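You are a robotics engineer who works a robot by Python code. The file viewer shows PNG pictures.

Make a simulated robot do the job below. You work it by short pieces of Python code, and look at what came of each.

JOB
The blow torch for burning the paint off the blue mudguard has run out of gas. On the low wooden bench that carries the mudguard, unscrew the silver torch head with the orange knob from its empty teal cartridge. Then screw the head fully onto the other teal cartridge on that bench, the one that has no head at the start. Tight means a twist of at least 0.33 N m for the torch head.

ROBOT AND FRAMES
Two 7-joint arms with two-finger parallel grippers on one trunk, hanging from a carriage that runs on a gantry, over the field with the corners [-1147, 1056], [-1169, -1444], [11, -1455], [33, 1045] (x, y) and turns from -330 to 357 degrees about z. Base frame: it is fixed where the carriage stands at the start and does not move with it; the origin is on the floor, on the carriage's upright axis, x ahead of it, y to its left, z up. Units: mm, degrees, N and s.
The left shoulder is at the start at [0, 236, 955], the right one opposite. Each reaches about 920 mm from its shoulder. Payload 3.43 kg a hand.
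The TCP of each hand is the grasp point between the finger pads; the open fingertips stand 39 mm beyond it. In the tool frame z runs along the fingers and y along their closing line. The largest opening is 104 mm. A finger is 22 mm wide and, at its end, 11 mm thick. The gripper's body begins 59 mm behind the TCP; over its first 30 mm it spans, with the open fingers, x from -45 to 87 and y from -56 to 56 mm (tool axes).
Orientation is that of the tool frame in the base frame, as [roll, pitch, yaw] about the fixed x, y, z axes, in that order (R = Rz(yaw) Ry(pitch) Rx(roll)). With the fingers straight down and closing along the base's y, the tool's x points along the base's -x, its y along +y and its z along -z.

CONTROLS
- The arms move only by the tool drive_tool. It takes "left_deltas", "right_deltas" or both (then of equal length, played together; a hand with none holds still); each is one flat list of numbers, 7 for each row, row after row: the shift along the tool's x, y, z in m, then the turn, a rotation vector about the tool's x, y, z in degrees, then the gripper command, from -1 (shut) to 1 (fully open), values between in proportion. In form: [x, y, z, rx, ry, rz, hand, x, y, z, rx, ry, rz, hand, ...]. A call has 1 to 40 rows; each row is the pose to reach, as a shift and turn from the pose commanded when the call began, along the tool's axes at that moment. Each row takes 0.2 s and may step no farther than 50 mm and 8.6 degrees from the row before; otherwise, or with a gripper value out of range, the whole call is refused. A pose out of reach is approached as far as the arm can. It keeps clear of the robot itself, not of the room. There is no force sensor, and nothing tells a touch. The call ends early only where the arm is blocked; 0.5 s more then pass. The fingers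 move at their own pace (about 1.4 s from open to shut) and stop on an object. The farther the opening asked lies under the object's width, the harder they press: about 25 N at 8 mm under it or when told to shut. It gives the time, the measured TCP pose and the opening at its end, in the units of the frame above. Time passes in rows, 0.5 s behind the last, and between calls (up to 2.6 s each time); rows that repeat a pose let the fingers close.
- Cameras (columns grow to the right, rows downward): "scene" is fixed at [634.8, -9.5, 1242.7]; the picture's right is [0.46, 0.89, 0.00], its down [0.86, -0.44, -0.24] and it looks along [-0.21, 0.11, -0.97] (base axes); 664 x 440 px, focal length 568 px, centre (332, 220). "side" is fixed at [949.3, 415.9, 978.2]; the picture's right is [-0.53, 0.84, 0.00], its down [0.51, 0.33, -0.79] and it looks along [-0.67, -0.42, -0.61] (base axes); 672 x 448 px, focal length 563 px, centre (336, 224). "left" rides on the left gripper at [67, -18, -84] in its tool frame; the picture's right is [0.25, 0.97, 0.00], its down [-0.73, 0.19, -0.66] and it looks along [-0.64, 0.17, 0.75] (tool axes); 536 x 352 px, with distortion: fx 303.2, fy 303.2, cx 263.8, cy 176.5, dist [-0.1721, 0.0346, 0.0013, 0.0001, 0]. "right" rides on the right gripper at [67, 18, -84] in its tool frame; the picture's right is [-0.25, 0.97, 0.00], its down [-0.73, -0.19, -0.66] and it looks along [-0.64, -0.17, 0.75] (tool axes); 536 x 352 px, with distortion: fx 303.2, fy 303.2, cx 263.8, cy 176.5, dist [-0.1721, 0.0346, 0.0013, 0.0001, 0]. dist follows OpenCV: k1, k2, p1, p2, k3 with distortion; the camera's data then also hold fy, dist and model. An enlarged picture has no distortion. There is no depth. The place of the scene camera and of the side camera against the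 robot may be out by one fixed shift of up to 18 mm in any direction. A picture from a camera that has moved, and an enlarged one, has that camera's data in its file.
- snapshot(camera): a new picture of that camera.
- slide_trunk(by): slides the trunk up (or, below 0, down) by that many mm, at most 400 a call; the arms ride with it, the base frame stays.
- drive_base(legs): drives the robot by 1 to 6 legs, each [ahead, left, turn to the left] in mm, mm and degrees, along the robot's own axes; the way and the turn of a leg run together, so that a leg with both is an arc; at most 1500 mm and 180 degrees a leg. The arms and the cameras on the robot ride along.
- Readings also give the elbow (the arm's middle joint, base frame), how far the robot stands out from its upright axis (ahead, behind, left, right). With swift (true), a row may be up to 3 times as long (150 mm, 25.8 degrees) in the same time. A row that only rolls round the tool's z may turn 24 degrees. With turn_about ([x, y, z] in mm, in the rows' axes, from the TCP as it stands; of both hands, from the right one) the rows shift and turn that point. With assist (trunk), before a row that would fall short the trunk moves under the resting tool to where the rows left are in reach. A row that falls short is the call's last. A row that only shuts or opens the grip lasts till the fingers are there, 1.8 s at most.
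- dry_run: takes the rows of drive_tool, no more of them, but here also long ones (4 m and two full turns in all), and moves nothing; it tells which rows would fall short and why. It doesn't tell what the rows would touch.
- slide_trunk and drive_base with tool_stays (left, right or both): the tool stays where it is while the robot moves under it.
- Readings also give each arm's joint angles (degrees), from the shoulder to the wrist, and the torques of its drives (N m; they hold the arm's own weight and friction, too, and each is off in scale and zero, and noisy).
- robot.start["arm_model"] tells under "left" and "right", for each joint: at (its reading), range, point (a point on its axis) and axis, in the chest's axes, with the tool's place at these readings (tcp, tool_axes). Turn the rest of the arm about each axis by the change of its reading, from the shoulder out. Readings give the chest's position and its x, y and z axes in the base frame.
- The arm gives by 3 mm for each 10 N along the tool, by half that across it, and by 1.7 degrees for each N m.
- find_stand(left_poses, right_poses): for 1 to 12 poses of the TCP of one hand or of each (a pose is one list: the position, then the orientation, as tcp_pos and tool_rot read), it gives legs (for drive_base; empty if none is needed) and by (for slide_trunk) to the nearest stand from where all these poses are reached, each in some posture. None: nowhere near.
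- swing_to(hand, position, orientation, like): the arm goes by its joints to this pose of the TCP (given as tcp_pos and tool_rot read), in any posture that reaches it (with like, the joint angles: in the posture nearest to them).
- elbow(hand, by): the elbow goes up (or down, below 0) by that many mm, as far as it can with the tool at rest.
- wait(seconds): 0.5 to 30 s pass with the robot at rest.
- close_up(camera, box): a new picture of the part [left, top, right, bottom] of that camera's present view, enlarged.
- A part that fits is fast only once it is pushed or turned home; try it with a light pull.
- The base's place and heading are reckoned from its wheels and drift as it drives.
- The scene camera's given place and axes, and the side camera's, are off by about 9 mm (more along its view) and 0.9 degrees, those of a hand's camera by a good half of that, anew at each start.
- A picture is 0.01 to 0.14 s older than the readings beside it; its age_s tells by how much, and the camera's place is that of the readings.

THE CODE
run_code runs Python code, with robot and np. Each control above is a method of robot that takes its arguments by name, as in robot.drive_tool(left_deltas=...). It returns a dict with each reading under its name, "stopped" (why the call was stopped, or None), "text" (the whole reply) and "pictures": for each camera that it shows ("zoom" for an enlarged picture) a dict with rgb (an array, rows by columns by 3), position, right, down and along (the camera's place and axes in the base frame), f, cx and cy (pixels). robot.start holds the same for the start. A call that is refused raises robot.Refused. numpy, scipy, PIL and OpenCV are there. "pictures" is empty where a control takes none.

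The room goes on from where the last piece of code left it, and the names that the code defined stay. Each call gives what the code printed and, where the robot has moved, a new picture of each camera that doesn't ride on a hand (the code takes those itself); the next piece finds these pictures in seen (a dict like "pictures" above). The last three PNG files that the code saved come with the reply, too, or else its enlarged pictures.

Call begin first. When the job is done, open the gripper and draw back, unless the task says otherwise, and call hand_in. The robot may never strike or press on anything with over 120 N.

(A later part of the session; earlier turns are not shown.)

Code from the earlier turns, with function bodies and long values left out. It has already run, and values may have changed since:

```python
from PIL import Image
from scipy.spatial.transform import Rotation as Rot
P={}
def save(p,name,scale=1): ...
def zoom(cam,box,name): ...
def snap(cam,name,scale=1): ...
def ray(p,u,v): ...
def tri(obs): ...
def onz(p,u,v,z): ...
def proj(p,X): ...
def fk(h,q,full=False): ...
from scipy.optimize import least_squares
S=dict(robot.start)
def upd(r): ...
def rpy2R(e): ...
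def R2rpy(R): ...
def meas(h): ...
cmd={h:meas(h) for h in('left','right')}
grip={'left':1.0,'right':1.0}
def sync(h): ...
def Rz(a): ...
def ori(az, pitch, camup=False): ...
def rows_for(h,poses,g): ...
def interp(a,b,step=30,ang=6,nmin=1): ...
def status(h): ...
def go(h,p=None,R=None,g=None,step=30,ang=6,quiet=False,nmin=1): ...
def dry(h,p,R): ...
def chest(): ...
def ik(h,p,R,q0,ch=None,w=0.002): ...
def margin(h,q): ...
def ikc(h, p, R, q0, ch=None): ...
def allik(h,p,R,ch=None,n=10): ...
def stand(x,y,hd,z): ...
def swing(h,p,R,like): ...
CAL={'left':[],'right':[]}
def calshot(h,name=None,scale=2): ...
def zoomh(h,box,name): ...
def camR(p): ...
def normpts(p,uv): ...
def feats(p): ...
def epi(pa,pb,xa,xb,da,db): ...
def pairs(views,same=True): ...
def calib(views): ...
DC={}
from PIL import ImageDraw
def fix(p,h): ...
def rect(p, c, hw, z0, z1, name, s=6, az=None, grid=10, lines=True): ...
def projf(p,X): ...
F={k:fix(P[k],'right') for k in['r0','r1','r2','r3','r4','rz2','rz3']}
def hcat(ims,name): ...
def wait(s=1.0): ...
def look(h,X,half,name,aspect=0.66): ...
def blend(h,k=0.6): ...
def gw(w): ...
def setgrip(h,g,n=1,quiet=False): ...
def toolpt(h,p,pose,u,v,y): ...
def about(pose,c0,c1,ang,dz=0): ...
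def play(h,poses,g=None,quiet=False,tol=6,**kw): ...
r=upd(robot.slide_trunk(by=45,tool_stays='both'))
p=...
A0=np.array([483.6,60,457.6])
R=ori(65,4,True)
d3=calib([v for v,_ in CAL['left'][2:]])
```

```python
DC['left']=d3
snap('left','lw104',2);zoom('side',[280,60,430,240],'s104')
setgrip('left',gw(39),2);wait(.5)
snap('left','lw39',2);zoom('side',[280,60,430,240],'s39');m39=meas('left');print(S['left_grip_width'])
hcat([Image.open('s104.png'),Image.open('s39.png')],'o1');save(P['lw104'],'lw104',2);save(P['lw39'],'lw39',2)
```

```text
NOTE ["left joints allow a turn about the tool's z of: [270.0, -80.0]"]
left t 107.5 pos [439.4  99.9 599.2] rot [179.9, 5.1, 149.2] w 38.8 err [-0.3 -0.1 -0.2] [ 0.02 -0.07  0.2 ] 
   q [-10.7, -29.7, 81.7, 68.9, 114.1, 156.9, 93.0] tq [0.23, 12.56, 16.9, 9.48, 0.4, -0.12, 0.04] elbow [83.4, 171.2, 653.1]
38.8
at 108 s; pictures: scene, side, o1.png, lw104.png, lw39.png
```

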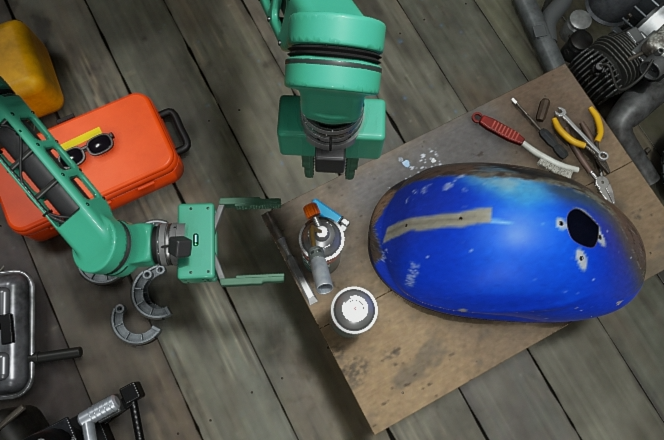

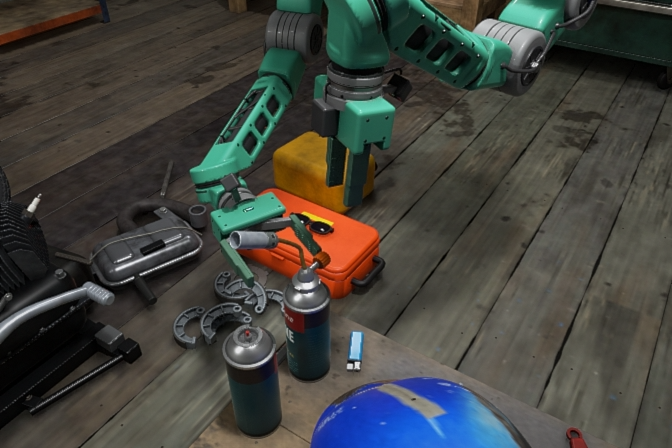

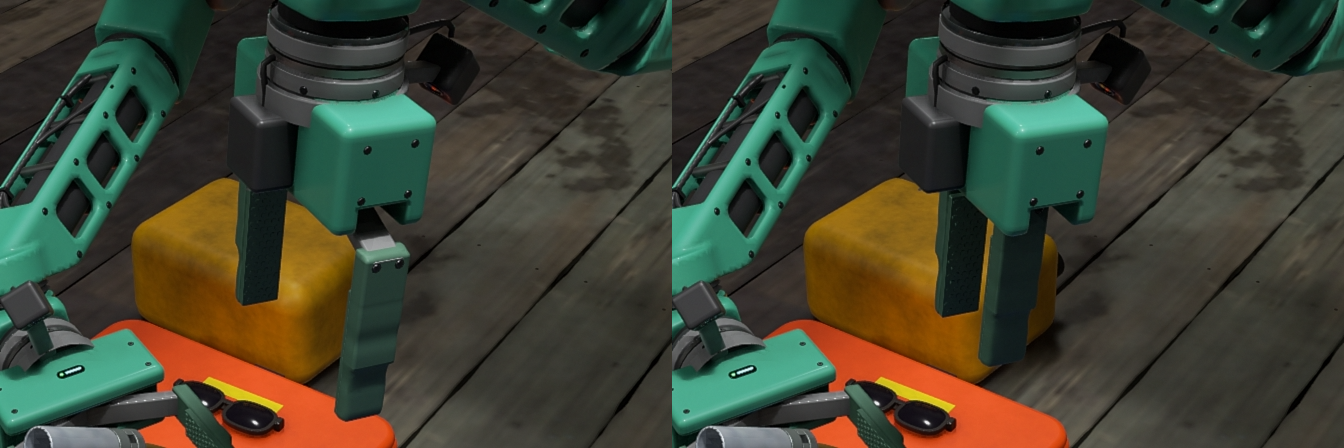

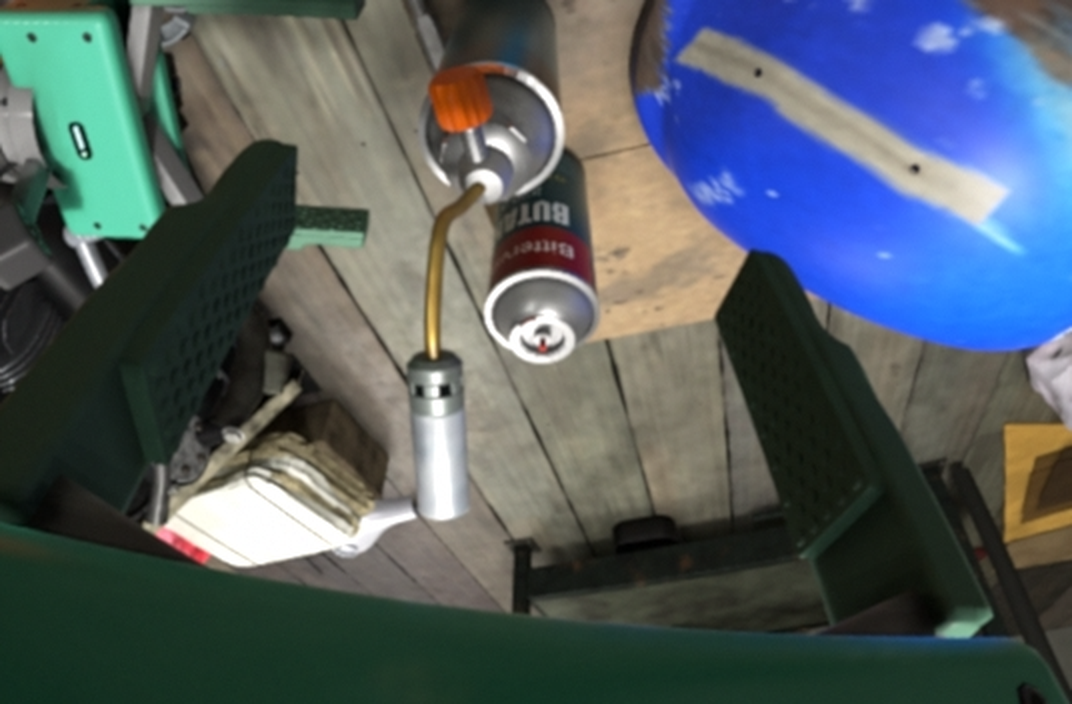

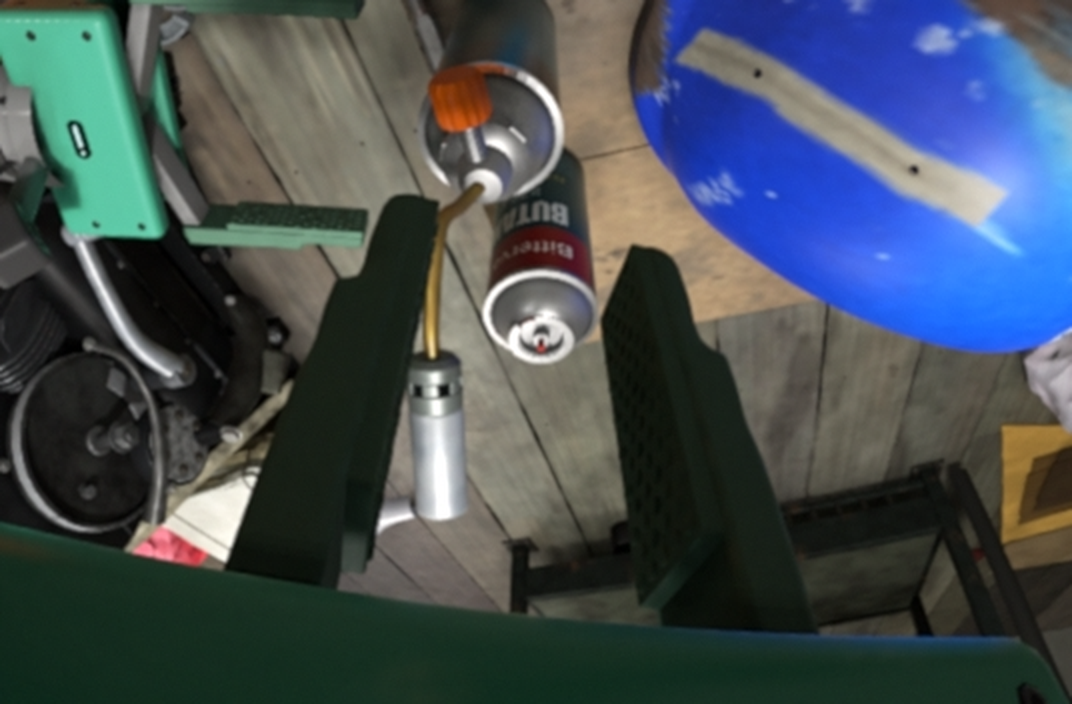

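```python
def toolx(h,p,pose,u,v,x):
    o,dd=ray(fix(p,h),u,v);pp,R=pose;o=R.T@(o-pp);dd=R.T@dd
    return (o+dd*(x-o[0])/dd[0]).round(1)
m104=CAL['left'][-1][1]
print([toolpt('left',P['lw104'],m104,u/2,v/2,y) for u,v,y in[(297,146,-52),(296,232,-52),(751,251,52),(717,317,52),(866,483,52),(800,555,52)]])
print([toolpt('left',P['lw39'],m39,u/2,v/2,y) for u,v,y in[(633,245,19.4),(601,316,19.4),(704,533,19.4),(640,603,19.4)]])
print([toolx('left',P['lw39'],m39,u/2,v/2,x) for u,v,x in[(438,202,10),(633,245,10),(601,316,-10)]],[toolx('left',P['lw104'],m104,u/2,v/2,x) for u,v,x in[(297,146,10),(751,251,10),(717,317,-10)]])
# side camera: tool-plane measurement of gripper body, relative to the open fingertips
ps=dict(P['s104']);pp,R=m104
def sidept(ps,u,v,ax,val):
    o,dd=ray(ps,u,v);o=R.T@(o-pp);dd=R.T@dd;return (o+dd*(val-o[ax])/dd[ax]).round(1)
# shift the camera so that both open tips fit
def f(x):
    q=dict(ps);q['position']=ps['position']+x
    return np.r_[(projf(q,[pp+R@[0,-52,39],pp+R@[0,63,39]])-[[260,303],[359,417]]).ravel(),0.1*(x-[15,1,19])]
s=least_squares(f,[15,1,19.]);print(s.x,s.fun);sh=s.x
ps['position']=ps['position']+sh;p2=dict(P['s39']);p2['position']=p2['position']+sh
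print('tips39',sidept(p2,961-672,315,1,-19.4),sidept(p2,1003-672,364,1,30.4))
print('green',sidept(ps,340,236,1,56),sidept(ps,420,222,1,56),'black',sidept(ps,255,191,0,-45),sidept(ps,231,165,0,-45),sidept(ps,288,186,1,17),'cam',sidept(ps,457,105,1,-5))
FL={k:fix(P[k],'left') for k in('l0','l1')}
print('tube base L',tri([(FL['l0'],218,101),(FL['l1'],241,94)]), 'Btip',tri([(FL['l0'],309,162),(FL['l1'],271.5,174)]))
def axis_ls(obs):
    A=[];b=[]
    for p,c,o in obs:
        d=np.array(c[:2])-p['position'][:2];d/=np.linalg.norm(d);e=np.array([d[1],-d[0]]);A.append(e);b.append(e@c[:2]+o)
    x=np.linalg.lstsq(np.array(A),np.array(b),rcond=None)[0];return x.round(2),(np.array(A)@x-b).round(2)
print(axis_ls([(F['a0'],A0,1.1),(F['a1'],A0,-2.8),(F['a2'],A0,-.6)]))
```

```text
[array([ 11.6, -52. ,  33.2]), array([-10.3, -52. ,  34.5]), array([10.2, 52. , 35.7]), array([-9.4, 52. , 34.6]), array([ 10.1,  52. , -31.5]), array([ -9.9,  52. , -32.4])]
[array([14.8, 19.4, 21.2]), array([-4.8, 19.4, 22.6]), array([ 14.9,  19.4, -44.1]), array([ -5.4,  19.4, -43.4])]
[array([ 10. , -20.1,  29.8]), array([10. , 22.5, 30.2]), array([-10. ,  21.9,  29.9])] [array([ 10. , -53. ,  36.5]), array([10. , 52.2, 36.1]), array([-10. ,  52.5,  35.5])]
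[12.539453    2.74926728 11.7832782 ] [-0.44880741  0.77857488  0.41595726 -0.67219382 -0.2460547   0.17492673
 -0.72167218]
tips39 [  1.  -19.4  27.7] [ 0.1 30.4 28. ]
green [-18.9  56.  -62.3] [ 24.   56.  -62.4] black [-45.   19.2 -71.5] [-45.   -7.4 -72.4] [-26.6  17.  -70.2] cam [ 78.8  -5.  -89. ]
tube base L (array([481. ,  66.6, 460.1]), [2.5, 2.5]) Btip (array([597.4,  58.9, 441. ]), [1.2, 1.2])
(array([484.42,  64.41]), array([ 0.09,  0.08, -0.15]))
at 108 s; pictures: none, as the robot has not moved
```

```python
_play=play
def play(h,poses,g=None,quiet=False,tol=6,**kw):
    g=grip[h] if g is None else g
    for i in range(0,len(poses),40):
        ch=poses[i:i+40];gg=g[i:i+40] if np.ndim(g) else g
        r=upd(robot.drive_tool(**{h+'_deltas':rows_for(h,ch,gg)},**kw))
        cmd[h]=ch[-1];grip[h]=gg[-1] if np.ndim(gg) else gg
        extra=[l for l in r['text'].split('\n') if l.split(':')[0] not in robot.start and 'joints allow' not in l]
        if extra: print('NOTE',extra)
        if r['stopped'] or any(('reach' in l or 'short' in l or 'block' in l) for l in extra) or np.linalg.norm(meas(h)[0]-cmd[h][0])>tol:
            print('STOPPED',r['stopped']);status(h);sync(h);raise RuntimeError('stopped')
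    if not quiet: status(h)
    return r
A1=np.array([484.4,64.4,457.6])
RA=ori(65,3,True);pA=np.r_[A1[:2],387]-15*RA[:,2]
go('right',pA-60*RA[:,2],RA,g=gw(92),step=15);wait(.4);blend('right',.6)
go('right',pA-20*RA[:,2],RA,step=12,quiet=True);wait(.4);blend('right',.5)
go('right',pA,RA,step=8);wait(.5);status('right')
look('right',A1-[0,0,45],110,'a3');rect(F['a3'],A1,45,370,450,'o1',s=8)
p,R=meas('right');print('A in tool',R.T@(np.r_[A1[:2],387]-p))
```

```text
right t 109.2 pos [453.2  -3.7 390.5] rot [-178.9, -87.0, 63.8] w 91.4 err [ 0.5 -0.2 -0.4] [ 0.02  0.05 -0.1 ] 
   q [-14.4, -23.5, 39.2, 53.8, 119.1, -61.0, 82.7] tq [0.99, 13.68, 12.46, 10.41, 0.73, -0.01, 0.02] elbow [34.0, -282.4, 568.2]
Traceback (most recent call last):
  File "code30", line 16, in <module>
    go('right',pA-60*RA[:,2],RA,g=gw(92),step=15);wait(.4);blend('right',.6)
                                                  ~~~~^^^^
  File "code14", line 1, in wait
    def wait(s=1.0): return upd(robot.wait(seconds=s))
                                ~~~~~~~~~~^^^^^^^^^^^
Refused: 0.4 is not a number from 0.5 to 30
at 109 s; pictures: scene, side
```

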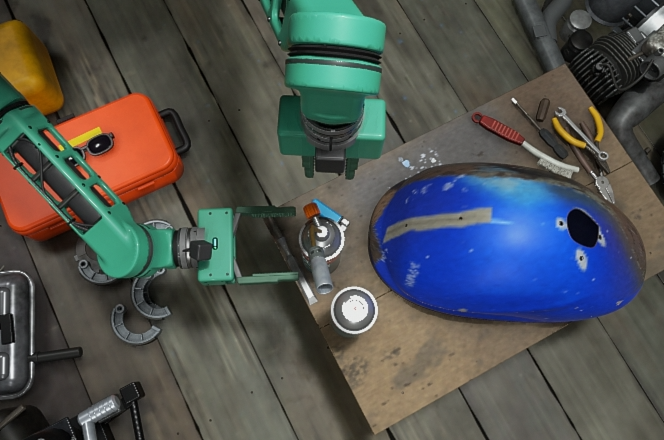

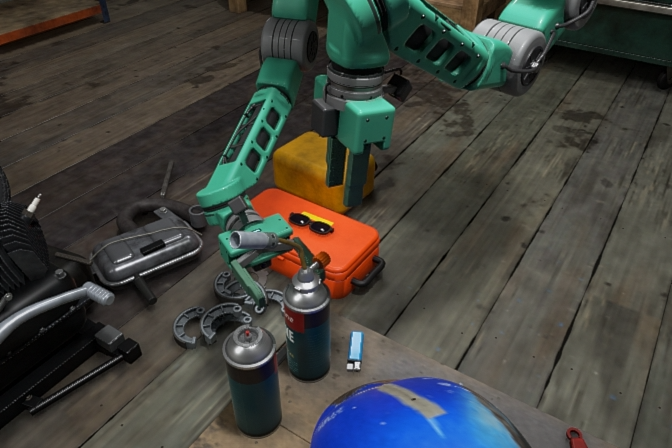

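```python
def wait(s=0.5): return upd(robot.wait(seconds=max(.5,s)))
wait();blend('right',.6)
go('right',pA-20*RA[:,2],RA,step=12,quiet=True);wait();blend('right',.5)
go('right',pA,RA,step=8);wait(.5);status('right')
look('right',A1-[0,0,45],130,'a3');rect(F['a3'],A1,45,370,450,'o1',s=8)
p,R=meas('right');print('A in tool',R.T@(np.r_[A1[:2],387]-p))
```

```text
right t 112.4 pos [477.6  49.9 386.8] rot [-178.4, -86.9, 63.2] w 91.4 err [-0.5 -0.9 -1. ] [-0.05  0.12 -0.2 ] 
   q [-21.1, -13.3, 35.2, 47.2, 121.0, -53.9, 77.9] tq [0.65, 17.32, 13.13, 10.18, 0.65, -0.11, 0.04] elbow [72.7, -264.3, 568.8]
right t 112.9 pos [477.5  49.8 386.7] rot [-178.6, -87.0, 63.5] w 91.4 err [-0.6 -1.  -1.1] [ 0.03  0.07 -0.1 ] 
   q [-21.1, -13.3, 35.2, 47.2, 121.0, -53.9, 77.9] tq [0.61, 18.15, 12.81, 10.09, 0.73, -0.2, -0.02] elbow [72.7, -264.3, 568.8]
A in tool [ 1.14454275  0.05418895 16.11046509]
at 113 s; pictures: scene, side, a3.png, o1.png
```

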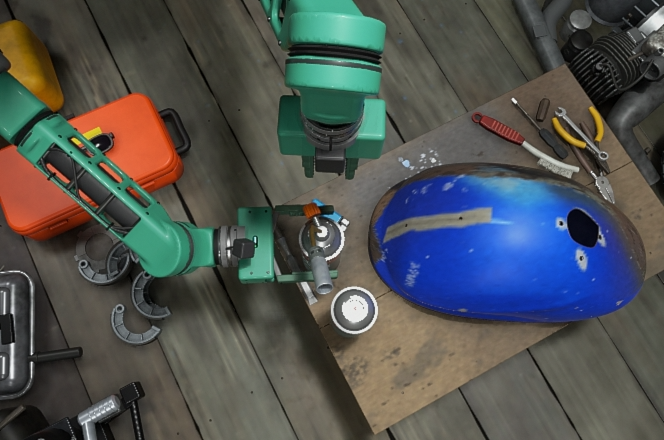

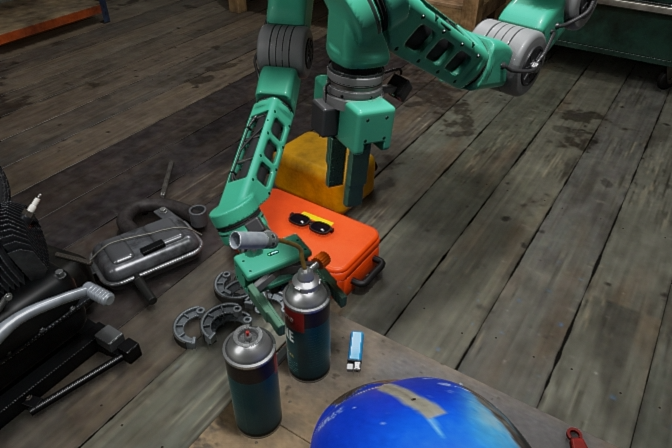

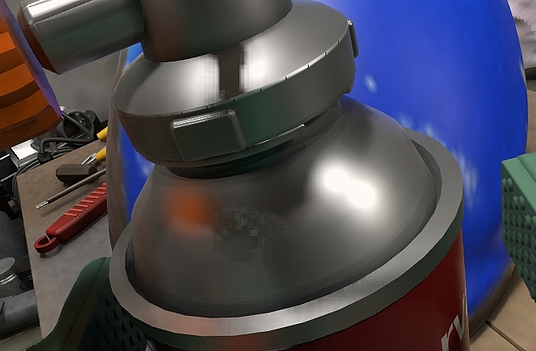

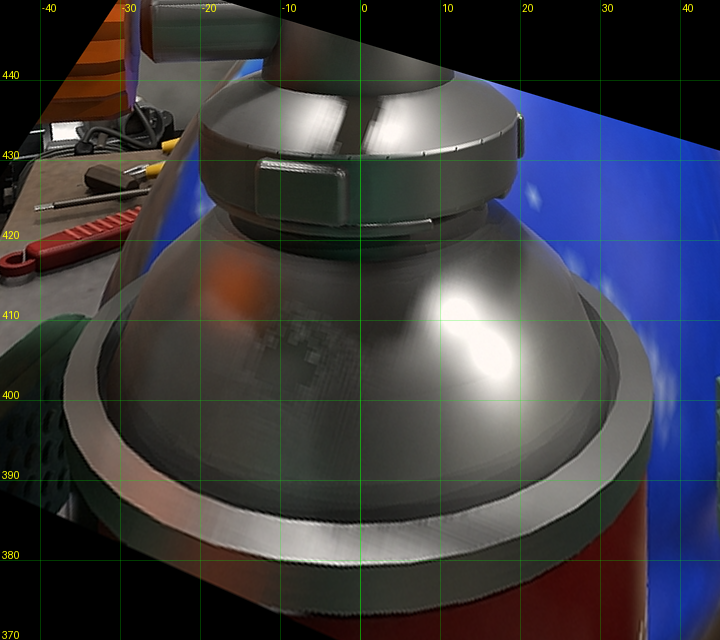

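```python
setgrip('right',gw(74),1,True);setgrip('right',-1,3);wait();status('right')
gA=(cmd['right'][0].copy(),cmd['right'][1].copy())
def rz(name,box=(100,0,360,171)):
    z=zoomh('right',list(box),name);F[name]=fix(z,'right');return F[name]
rz('a4')
TIP=27.8;TILT=9;XO=1.5
def headpose(c,az,ztip):
    R=ori(az,90-TILT);a=np.radians(az)
    tip=np.array([c[0]+XO*np.cos(a),c[1]+XO*np.sin(a),ztip])
    return tip-TIP*R[:,2],R
AZ=-36
go('left',*headpose(A1,AZ,560),g=gw(62),step=20);wait();blend('left',.7)
go('left',*headpose(A1,AZ,475),step=15);wait();blend('left',.6);status('left')
snap('left','l2',2);zoom('side',[220,170,400,330],'s1')
```

```text
right t 115.0 pos [477.1  50.2 386.6] rot [179.9, -86.9, 64.9] w 68.1 err [-1.  -0.6 -1.2] [-0.09  0.04 -0.2 ] 
   q [-21.1, -13.3, 35.1, 47.2, 121.1, -54.0, 77.8] tq [0.95, 17.84, 13.03, 10.03, 0.72, -0.11, 0.05] elbow [72.7, -264.3, 568.8]
right t 115.5 pos [477.1  50.1 386.6] rot [180.0, -86.9, 64.9] w 68.1 err [-1.  -0.7 -1.2] [-0.09  0.04 -0.1 ] 
   q [-21.1, -13.3, 35.1, 47.2, 121.1, -54.0, 77.8] tq [0.98, 17.88, 12.92, 10.12, 0.76, -0.12, 0.03] elbow [72.7, -264.3, 568.8]
left t 116.6 pos [482.   66.3 587.4] rot [-180.0, 8.7, 144.2] w 61.9 err [-0.1  0.2 -0.1] [0.18 0.24 0.2 ] 
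   q [-13.0, -17.5, 71.3, 66.1, 125.2, 145.8, 100.4] tq [0.01, 14.08, 17.1, 9.42, 0.44, -0.2, 0.02] elbow [118.1, 164.4, 645.0]
left t 118.8 pos [481.9  66.  503.2] rot [180.0, 8.9, 144.3] w 61.9 err [-0.2 -0.1  0.7] [0.06 0.08 0.3 ] 
   q [-12.9, -17.2, 57.2, 71.8, 136.4, 130.3, 111.1] tq [0.57, 13.15, 16.69, 10.37, 0.51, -0.27, 0.05] elbow [99.6, 164.3, 610.8]
left t 119.3 pos [481.8  66.1 503.3] rot [180.0, 8.9, 144.3] w 61.9 err [-0.1  0.   0.3] [0.02 0.03 0.12] 
   q [-12.9, -17.2, 57.2, 71.8, 136.4, 130.3, 111.1] tq [0.26, 13.81, 16.74, 9.92, 0.43, -0.17, 0.03] elbow [99.6, 164.3, 610.8]
at 119 s; pictures: scene, side, a4.png, l2.png, s1.png
```

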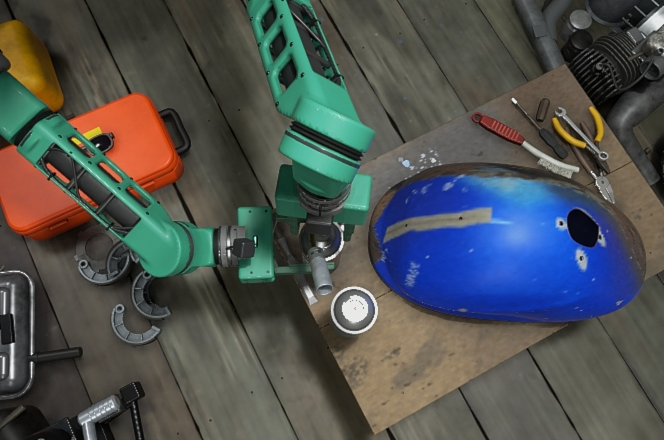

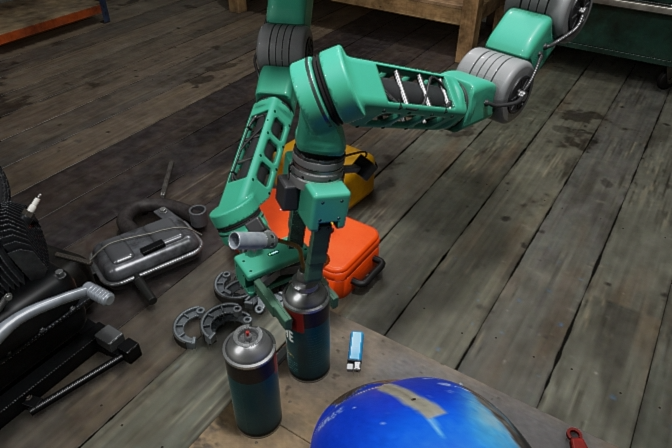

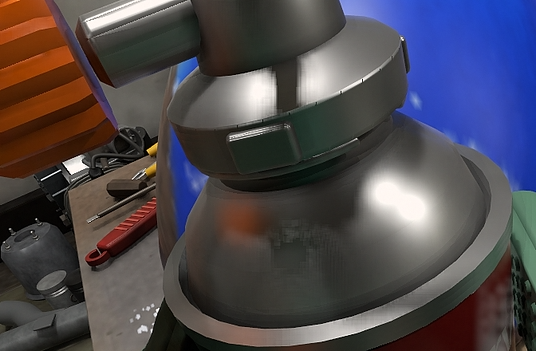

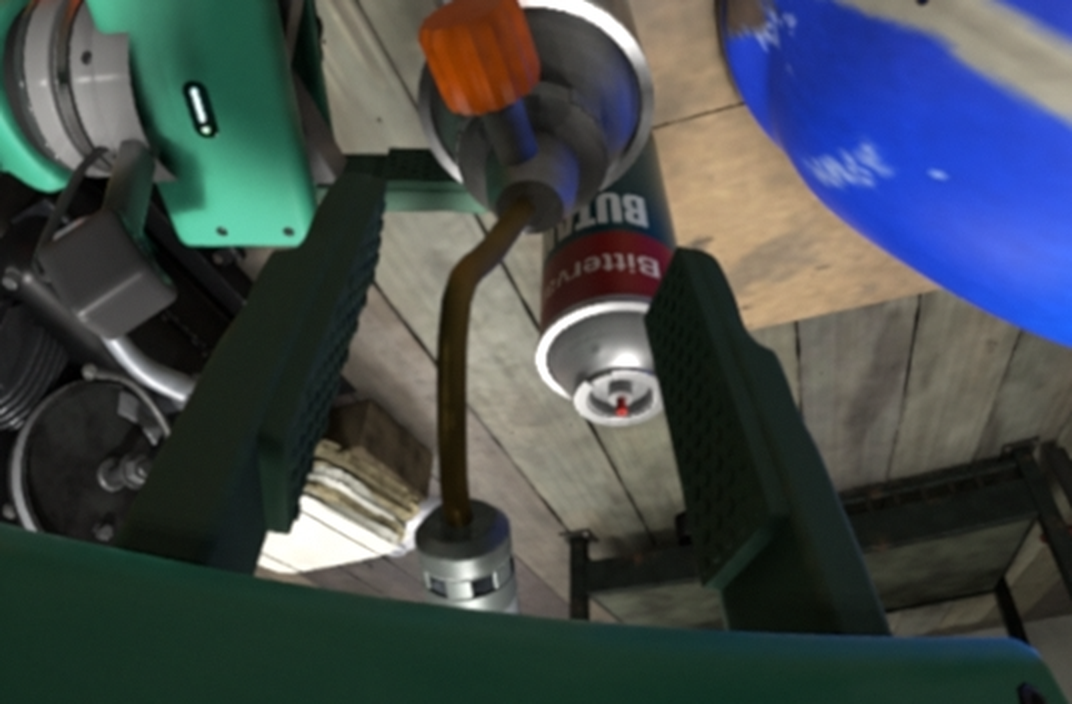

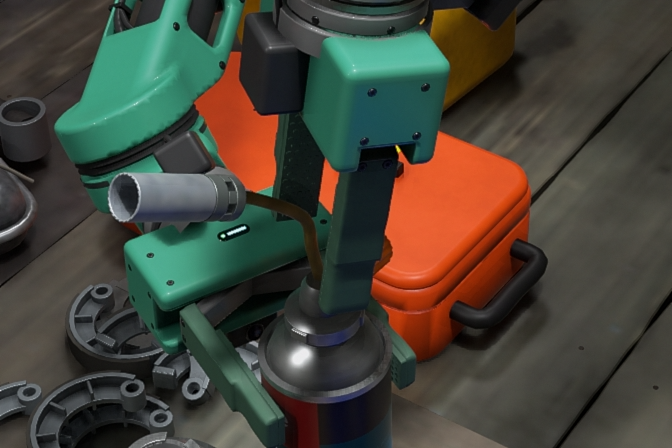

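```python
pp,R=m104
obs=[((297,146),(10,-52.5,39)),((296,232),(-10,-52.5,39)),((751,251),(10,52.5,39)),((717,317),(-10,52.5,39)),((866,483),(10,52.5,-28.5)),((800,555),(-10,52.5,-28.5))]
obs2=[((438,202),(10,-20,27.8)),((633,245),(10,20,27.8)),((601,316),(-10,20,27.8)),((704,533),(10,20,-39.7)),((640,603),(-10,20,-39.7))]
def f(x):
    DC['t']=np.r_[x,d3[3:]]
    return np.r_[np.ravel([projf(fix(P['lw104'],'t'),m104[0]+m104[1]@X)[0]-np.array(u)/2 for u,X in obs]),np.ravel([projf(fix(P['lw39'],'t'),m39[0]+m39[1]@X)[0]-np.array(u)/2 for u,X in obs2])]
s=least_squares(f,d3[:3]);print(s.x,s.fun.round(1));f(s.x)
for k in('left','t'): print(k,onz(fix(P['l2'],k),529/2,204/2,457.6),onz(fix(P['l2'],k),621/2,411/2,437.6))
go('left',*headpose(A1,AZ,448),step=8);wait();blend('left',.5)
rz('a5');zoom('side',[240,190,380,320],'s1');snap('left','l2',2)
```

```text
[-0.53239855 -1.7791592  -0.78428354] [ 2.4 -1.4  1.4 -4.2  2.  -1.5  1.1 -2.3  3.3 -2.3  2.3 -4.5  0.4  3.6
 -2.1  3.3 -1.3  4.  -4.6  2.1 -1.8  1.9]
left [482.6  65.3 457.6] [600.7  57.6 437.6]
t [481.7  64.8 457.6] [598.1  57.2 437.6]
left t 120.5 pos [482.9  65.4 474.1] rot [-180.0, 8.8, 143.8] w 61.9 err [ 0.8 -0.7 -1.4] [ 0.12  0.16 -0.2 ] 
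   q [-12.9, -16.7, 53.5, 71.9, 139.6, 125.3, 113.6] tq [0.07, 13.34, 16.79, 10.37, 0.51, -0.25, 0.04] elbow [94.8, 170.7, 604.3]
at 121 s; pictures: scene, side, a5.png, s1.png, l2.png
```

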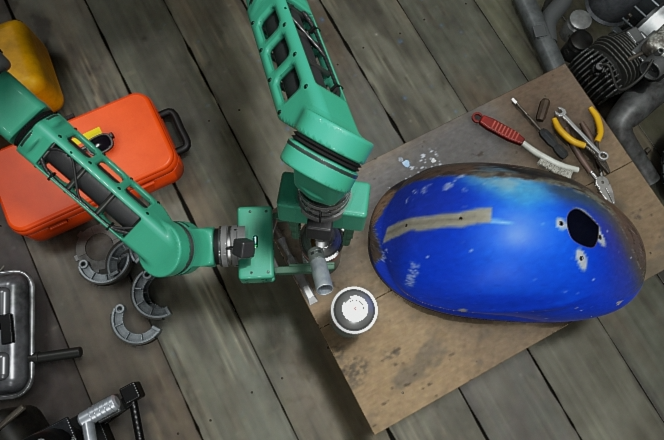

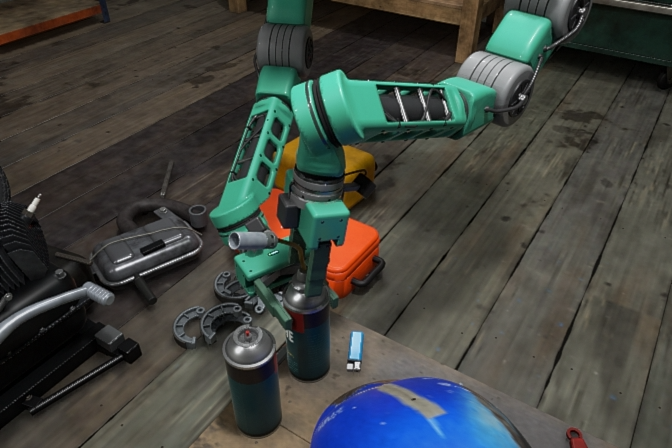

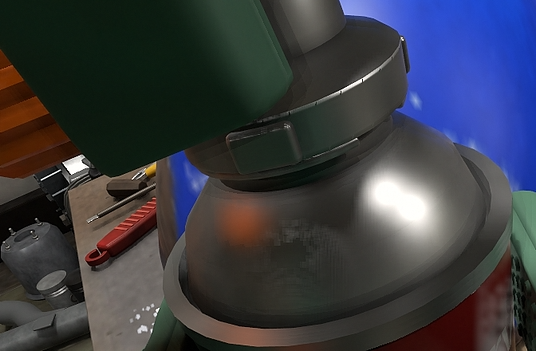

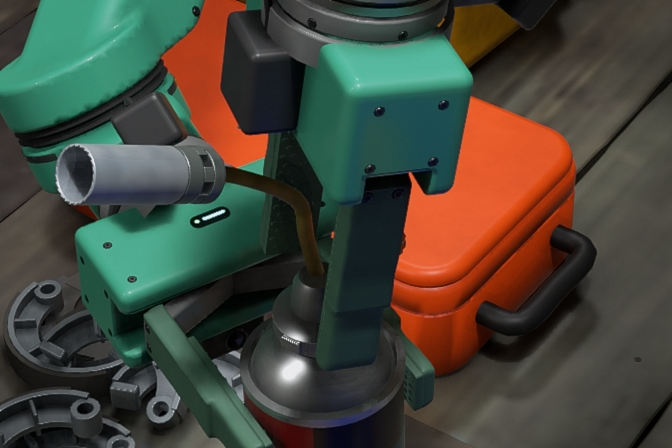

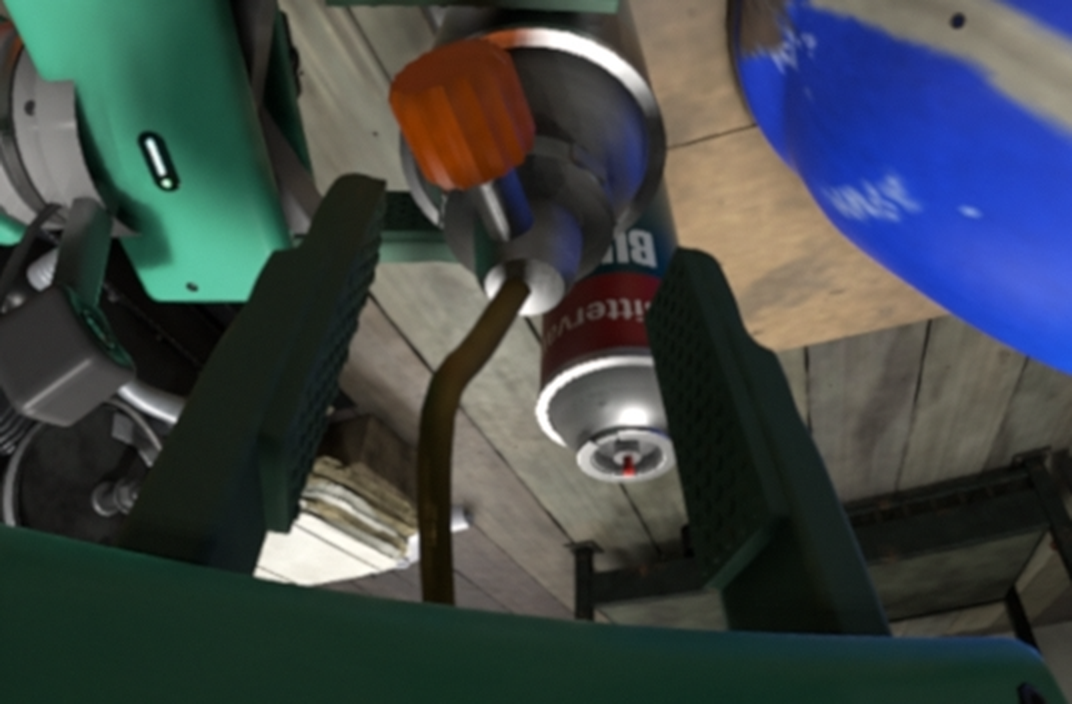

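```python
def overlay(name,out,lines,scale=2):
    im=Image.fromarray(F[name]['rgb']).resize((F[name]['rgb'].shape[1]*scale,F[name]['rgb'].shape[0]*scale),Image.LANCZOS);D=ImageDraw.Draw(im)
    for X,col in lines:
        uv=projf(F[name],X)*scale;D.line([tuple(x) for x in uv],fill=col,width=1)
    im.save(out+'.png');return im
def circ(c,r,z,n=60):
    a=np.linspace(0,2*np.pi,n);return np.c_[c[0]+r*np.cos(a),c[1]+r*np.sin(a),np.full(n,z)]
def fingers(tip=TIP):
    p,R=meas('left');w=S['left_grip_width']/2;out=[]
    for s in(1,-1):
        X=np.array([[11,w,tip],[-11,w,tip],[-11,w+11,tip],[11,w+11,tip],[11,w,tip],[11,w,tip-20]])*[1,s,1]
        out.append((p+X@R.T,(255,0,255)))
    return out
def canlines(c,dz=0): return [(circ(c,34,409+dz),(0,255,0)),(circ(c,19.3,431+dz),(255,255,0)),(circ(c,19.3,438+dz),(255,255,0))]
setgrip('left',gw(50),1,True)
go('left',*headpose(A1,AZ,436),step=5);wait();blend('left',.5);status('left')
rz('a5');zoom('side',[250,220,360,320],'s1');overlay('a5','o1',fingers(28.8)+canlines(A1));snap('left','l2',2)
```

```text
left t 122.7 pos [483.4  66.7 464.4] rot [179.9, 8.8, 143.8] w 50.3 err [1.3 0.6 0.9] [ 0.2   0.1  -0.18] 
   q [-12.9, -16.3, 52.1, 71.7, 140.8, 123.3, 114.7] tq [0.38, 13.77, 16.41, 9.99, 0.49, -0.25, 0.06] elbow [94.7, 167.7, 600.1]
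left t 123.2 pos [483.2  66.8 464.3] rot [179.9, 8.8, 143.8] w 50.3 err [0.6 0.4 0.4] [ 0.1   0.05 -0.09] 
   q [-12.9, -16.4, 52.1, 71.7, 140.8, 123.2, 114.7] tq [0.31, 13.52, 16.63, 10.24, 0.47, -0.2, 0.03] elbow [94.7, 167.7, 600.1]
at 123 s; pictures: scene, side, s1.png, o1.png, l2.png
```

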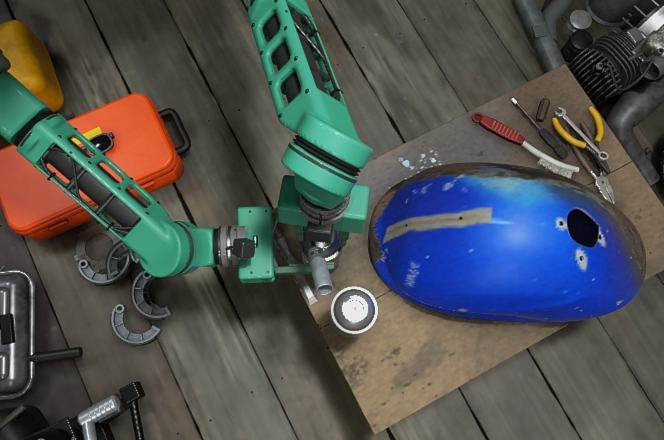

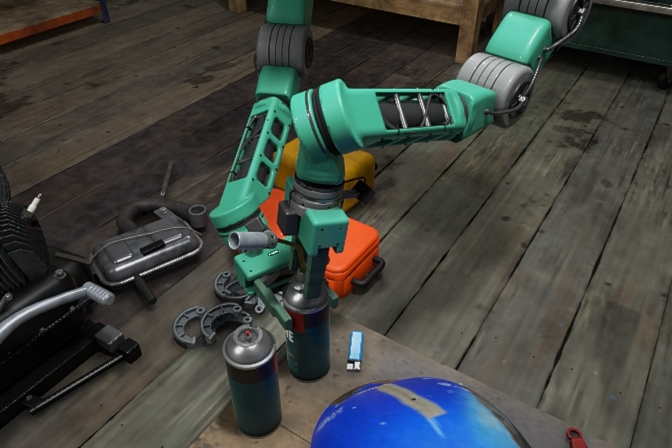

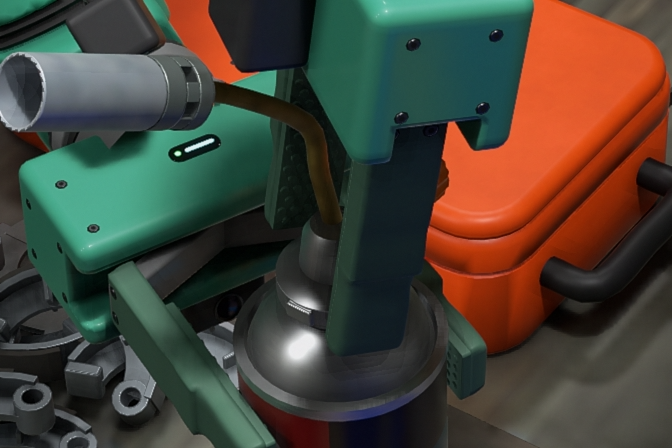

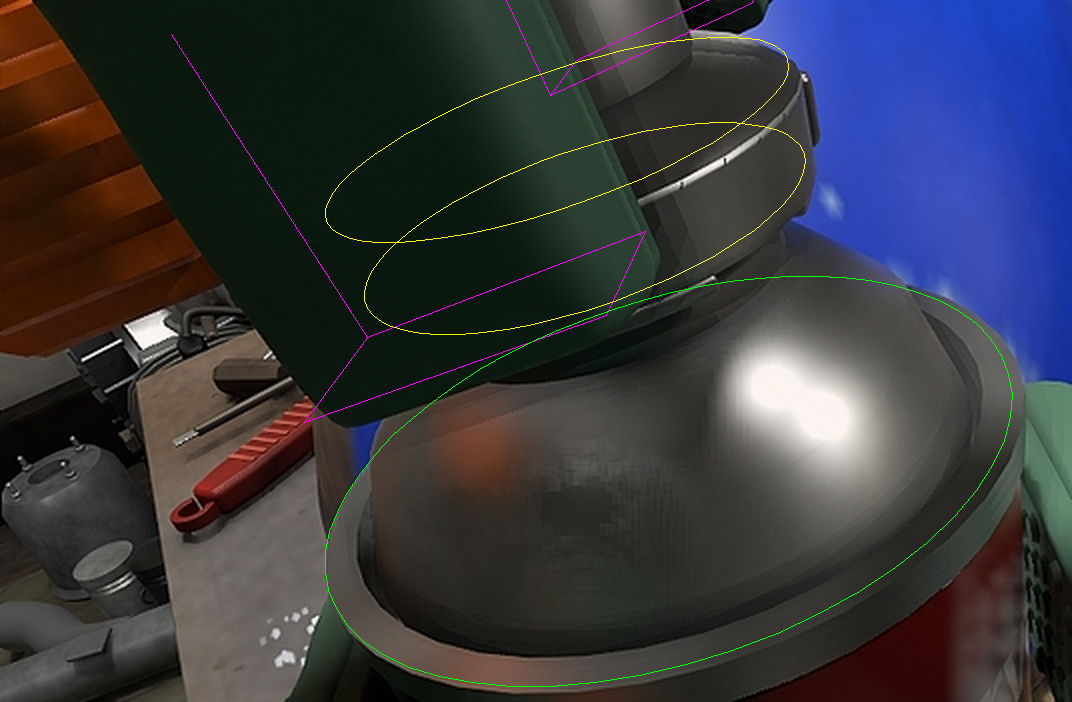

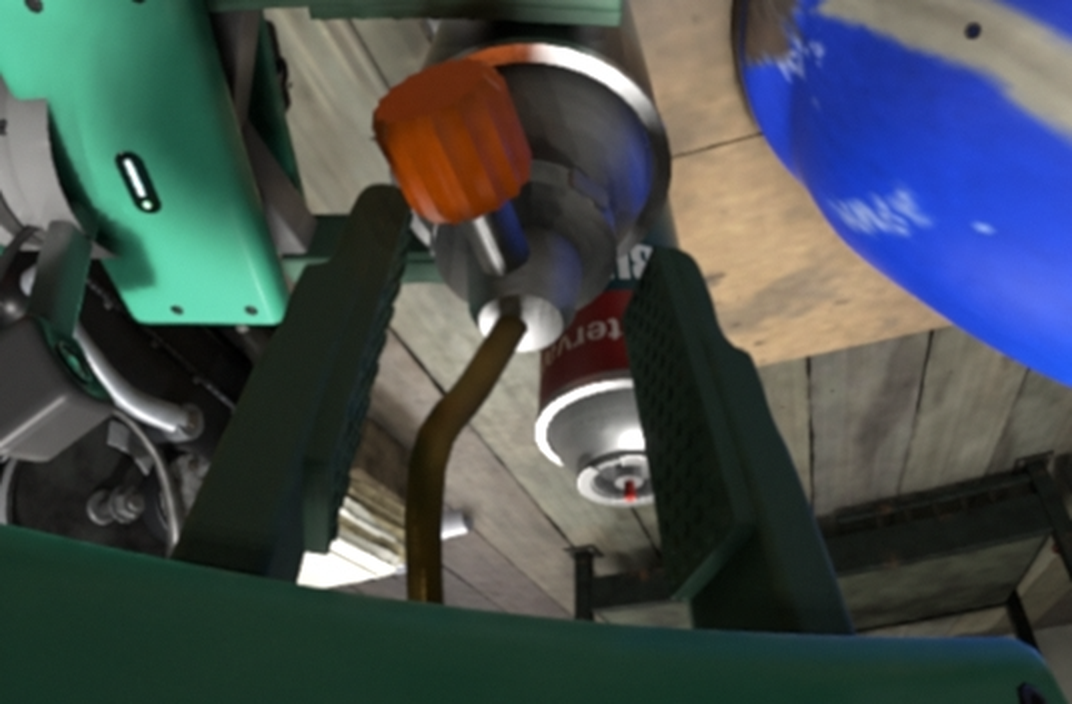

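```python
go('left',*headpose(A1,AZ,432),step=2);wait()
setgrip('left',gw(44),1,True);setgrip('left',-1,3);wait();status('left');status('right')
rz('a6');zoom('side',[250,220,360,320],'s1');overlay('a6','o1',fingers(27.8)+canlines(A1));snap('left','l2',2)
```

```text
left t 124.2 pos [481.7  66.1 459.5] rot [179.9, 8.8, 143.8] w 50.3 err [-0.4  0.   0. ] [ 0.2   0.1  -0.18] 
   q [-13.0, -16.4, 51.5, 71.8, 141.3, 122.4, 115.2] tq [0.3, 14.0, 16.59, 9.89, 0.42, -0.2, 0.04] elbow [93.3, 169.3, 598.7]
left t 126.2 pos [481.3  66.6 459.1] rot [-180.0, 9.4, 143.8] w 38.8 err [-0.8  0.5 -0.4] [-0.24 -0.32 -0.2 ] 
   q [-12.9, -16.8, 51.4, 72.4, 141.8, 121.8, 115.5] tq [0.23, 13.3, 16.29, 10.16, 0.37, -0.11, 0.04] elbow [92.0, 169.0, 594.9]
left t 126.7 pos [481.3  66.6 459.1] rot [179.9, 9.4, 143.8] w 38.8 err [-0.8  0.5 -0.4] [-0.16 -0.38 -0.18] 
   q [-12.9, -16.8, 51.4, 72.4, 141.8, 121.8, 115.5] tq [0.43, 13.51, 16.0, 10.49, 0.59, -0.22, 0.07] elbow [92.0, 169.0, 594.9]
right t 126.7 pos [477.9  50.8 387.9] rot [179.2, -87.0, 65.8] w 68.1 err [-0.2 -0.   0.1] [-0.02 -0.04  0.  ] 
   q [-21.1, -13.0, 34.8, 46.9, 121.4, -54.1, 77.4] tq [1.31, 18.33, 13.16, 10.14, 0.91, -0.02, 0.04] elbow [74.9, -263.0, 570.4]
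at 127 s; pictures: scene, side, s1.png, o1.png, l2.png
```

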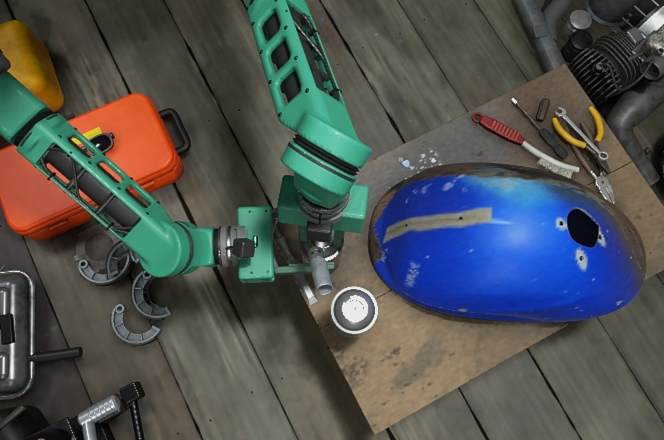

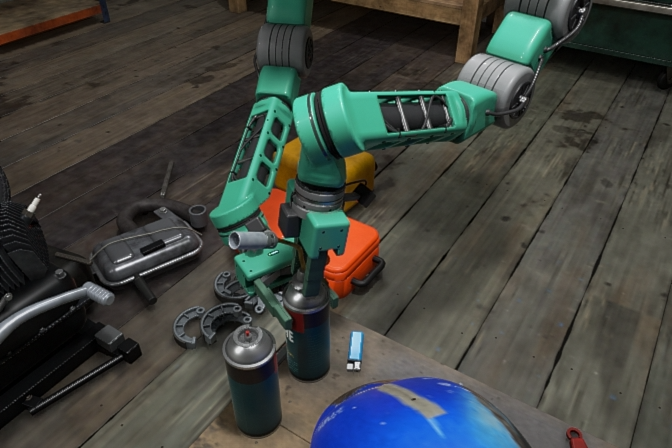

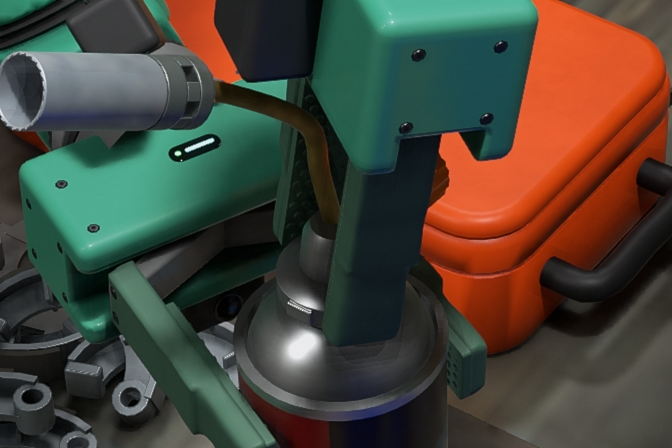

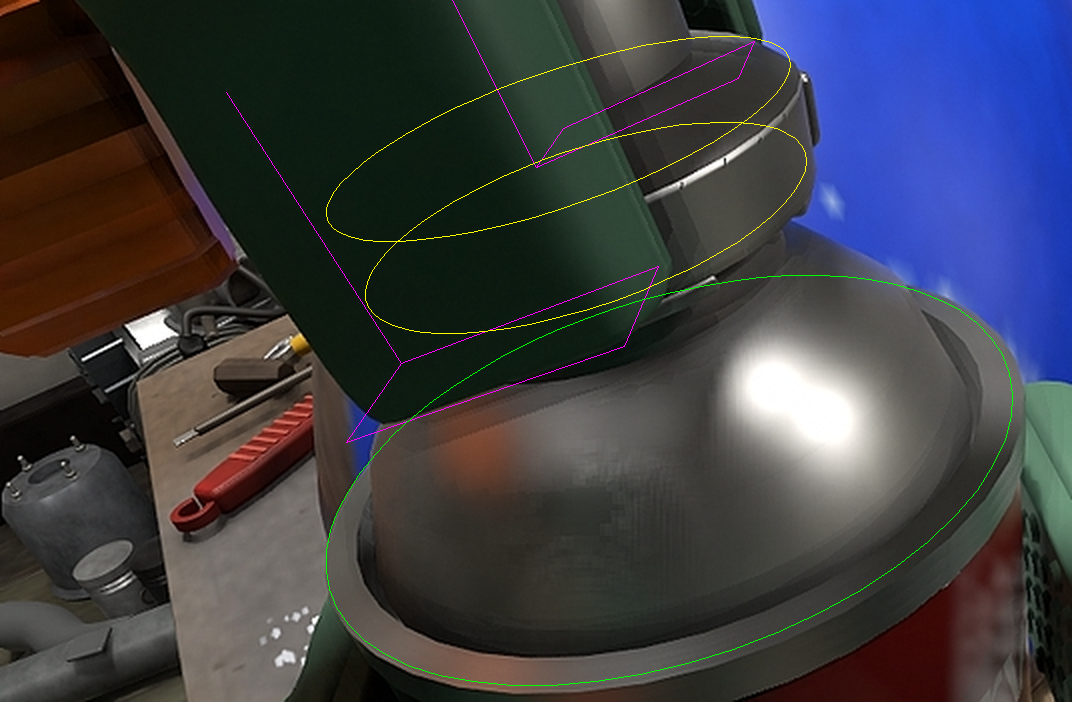

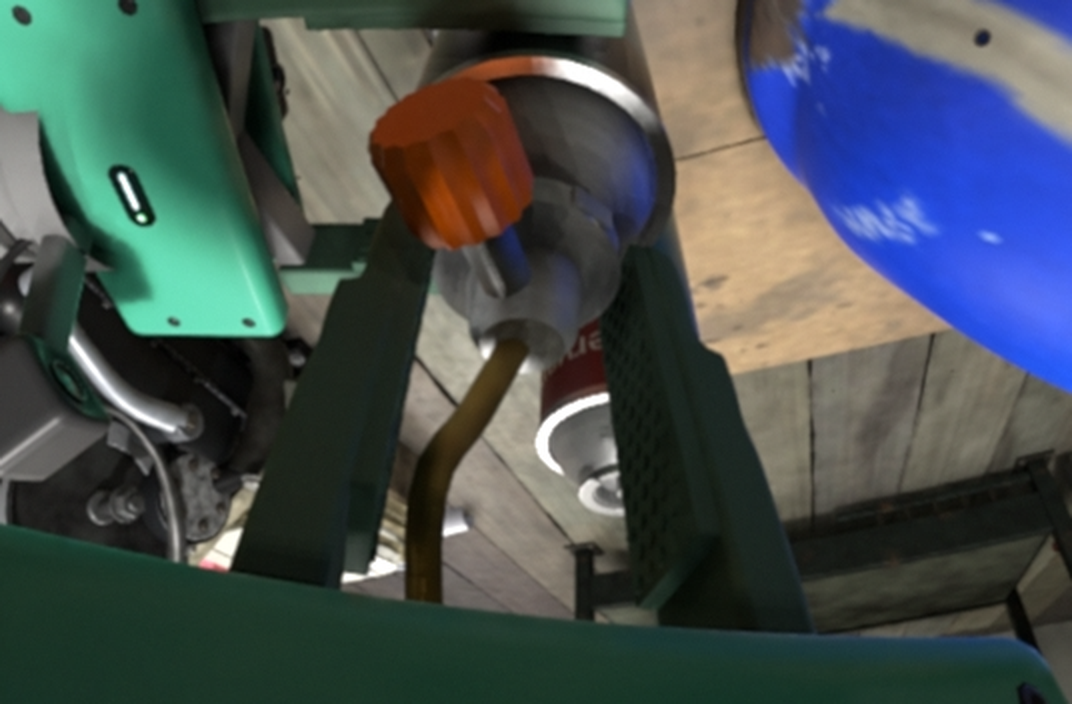

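```python
def azof(R):
    y=R[:,1];return np.degrees(np.arctan2(-y[0],y[1]))
def wrap(a): return (a+180)%360-180
def tq(h,n=6):
    T=[]
    for i in range(n):
        wait(.5);T.append(S[h+'_joint torques'])
    return np.mean(T,0)
def rep(az,n=0):
    p,R=meas('left');pr,Rr=meas('right');T=tq('left',n) if n else np.array(S['left_joint torques'])
    er=Rot.from_matrix(Rr@cmd['right'][1].T).as_rotvec(degrees=True)
    print('az %.1f lag %.2f'%(az,wrap(azof(R)-az)),'dL',(p-cmd['left'][0]).round(1),'z %.1f'%p[2],'w',S['left_grip_width'],'q5-7',S['left_joint angles'][4:],'T',T.round(2),'| R yaw %.2f'%er[2],(pr-cmd['right'][0]).round(1),S['right_joint torques'][3:])
def turn(c,az0,az1,z0,z1=None,stepdeg=5,n=0):
    z1=z0 if z1 is None else z1
    k=max(1,int(np.ceil(abs(az1-az0)/stepdeg)))
    play('left',[headpose(c,az0+(az1-az0)*i/k,z0+(z1-z0)*i/k) for i in range(1,k+1)],quiet=True)
    rep(az1,n)
rep(AZ,6)
az=AZ
for i in range(8):
    turn(A1,az,az+1.5,432,n=2);az+=1.5
rz('a6');zoom('side',[215,215,360,320],'s1');snap('left','l3',2)
```

```text
az -36.0 lag -0.18 dL [-0.8  0.5 -0.4] z 459.1 w 38.8 q5-7 [141.8, 121.8, 115.5] T [ 0.13 13.42 16.46 10.04  0.43 -0.08  0.03] | R yaw 0.00 [-0.2 -0.   0.1] [10.02, 0.99, -0.24, 0.03]
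az -34.5 lag -0.80 dL [-0.9  0.3 -0.4] z 459.1 w 38.8 q5-7 [141.6, 121.7, 116.5] T [ 0.42 13.57 16.28  9.92  0.47  0.02  0.35] | R yaw 0.40 [-0.2 -0.2  0.1] [10.0, 1.0, 0.1, 0.02]
az -33.0 lag -0.88 dL [-0.  -0.5 -1.4] z 458.1 w 38.8 q5-7 [141.4, 121.6, 118.1] T [ 0.16 13.4  16.22  9.95  0.5   0.15  0.35] | R yaw 0.60 [-0.4 -0.2  0.1] [10.37, 0.85, 0.24, 0.14]
az -31.5 lag -0.78 dL [-0.1 -0.4 -1.4] z 458.1 w 38.8 q5-7 [141.2, 121.5, 119.7] T [ 0.04 13.23 16.38 10.18  0.64  0.1   0.34] | R yaw 0.70 [-0.4 -0.3  0.1] [10.31, 1.06, 0.13, 0.02]
az -30.0 lag -0.48 dL [-1.  -0.2 -0.4] z 459.1 w 38.8 q5-7 [141.1, 121.5, 121.6] T [ 0.62 13.22 16.14  9.84  0.44  0.07  0.3 ] | R yaw 0.70 [-0.4 -0.4  0.1] [9.59, 0.92, 0.31, -0.01]
az -28.5 lag -0.62 dL [-0.5 -0.2 -0.3] z 459.2 w 38.8 q5-7 [140.4, 122.0, 122.9] T [ 0.34 13.42 16.29  9.66  0.27  0.12  0.3 ] | R yaw 0.70 [-0.1 -0.4  0.1] [9.42, 0.7, 0.27, 0.08]
az -27.0 lag -0.70 dL [-0.8 -0.1 -0.4] z 459.1 w 38.8 q5-7 [140.1, 121.9, 124.5] T [ 0.53 13.02 16.17  9.95  0.42  0.02  0.34] | R yaw 0.60 [-0.3 -0.3  0. ] [9.74, 0.77, 0.54, -0.02]
az -25.5 lag -0.68 dL [-0.7 -0.1 -0.4] z 459.1 w 38.8 q5-7 [139.9, 121.9, 126.2] T [-1.000e-02  1.316e+01  1.594e+01  9.930e+00  4.600e-01  7.000e-02
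  3.300e-01] | R yaw 0.60 [-0.2 -0.3  0. ] [9.79, 0.65, 0.56, 0.03]
az -24.0 lag -0.48 dL [-0.8 -0.2 -0.4] z 459.1 w 38.8 q5-7 [139.8, 121.9, 127.7] T [ 0.42 13.34 16.1   9.84  0.49  0.12  0.29] | R yaw 0.60 [-0.2 -0.4  0. ] [9.38, 0.82, 0.29, 0.04]
at 142 s; pictures: scene, side, a6.png, s1.png, l3.png
```

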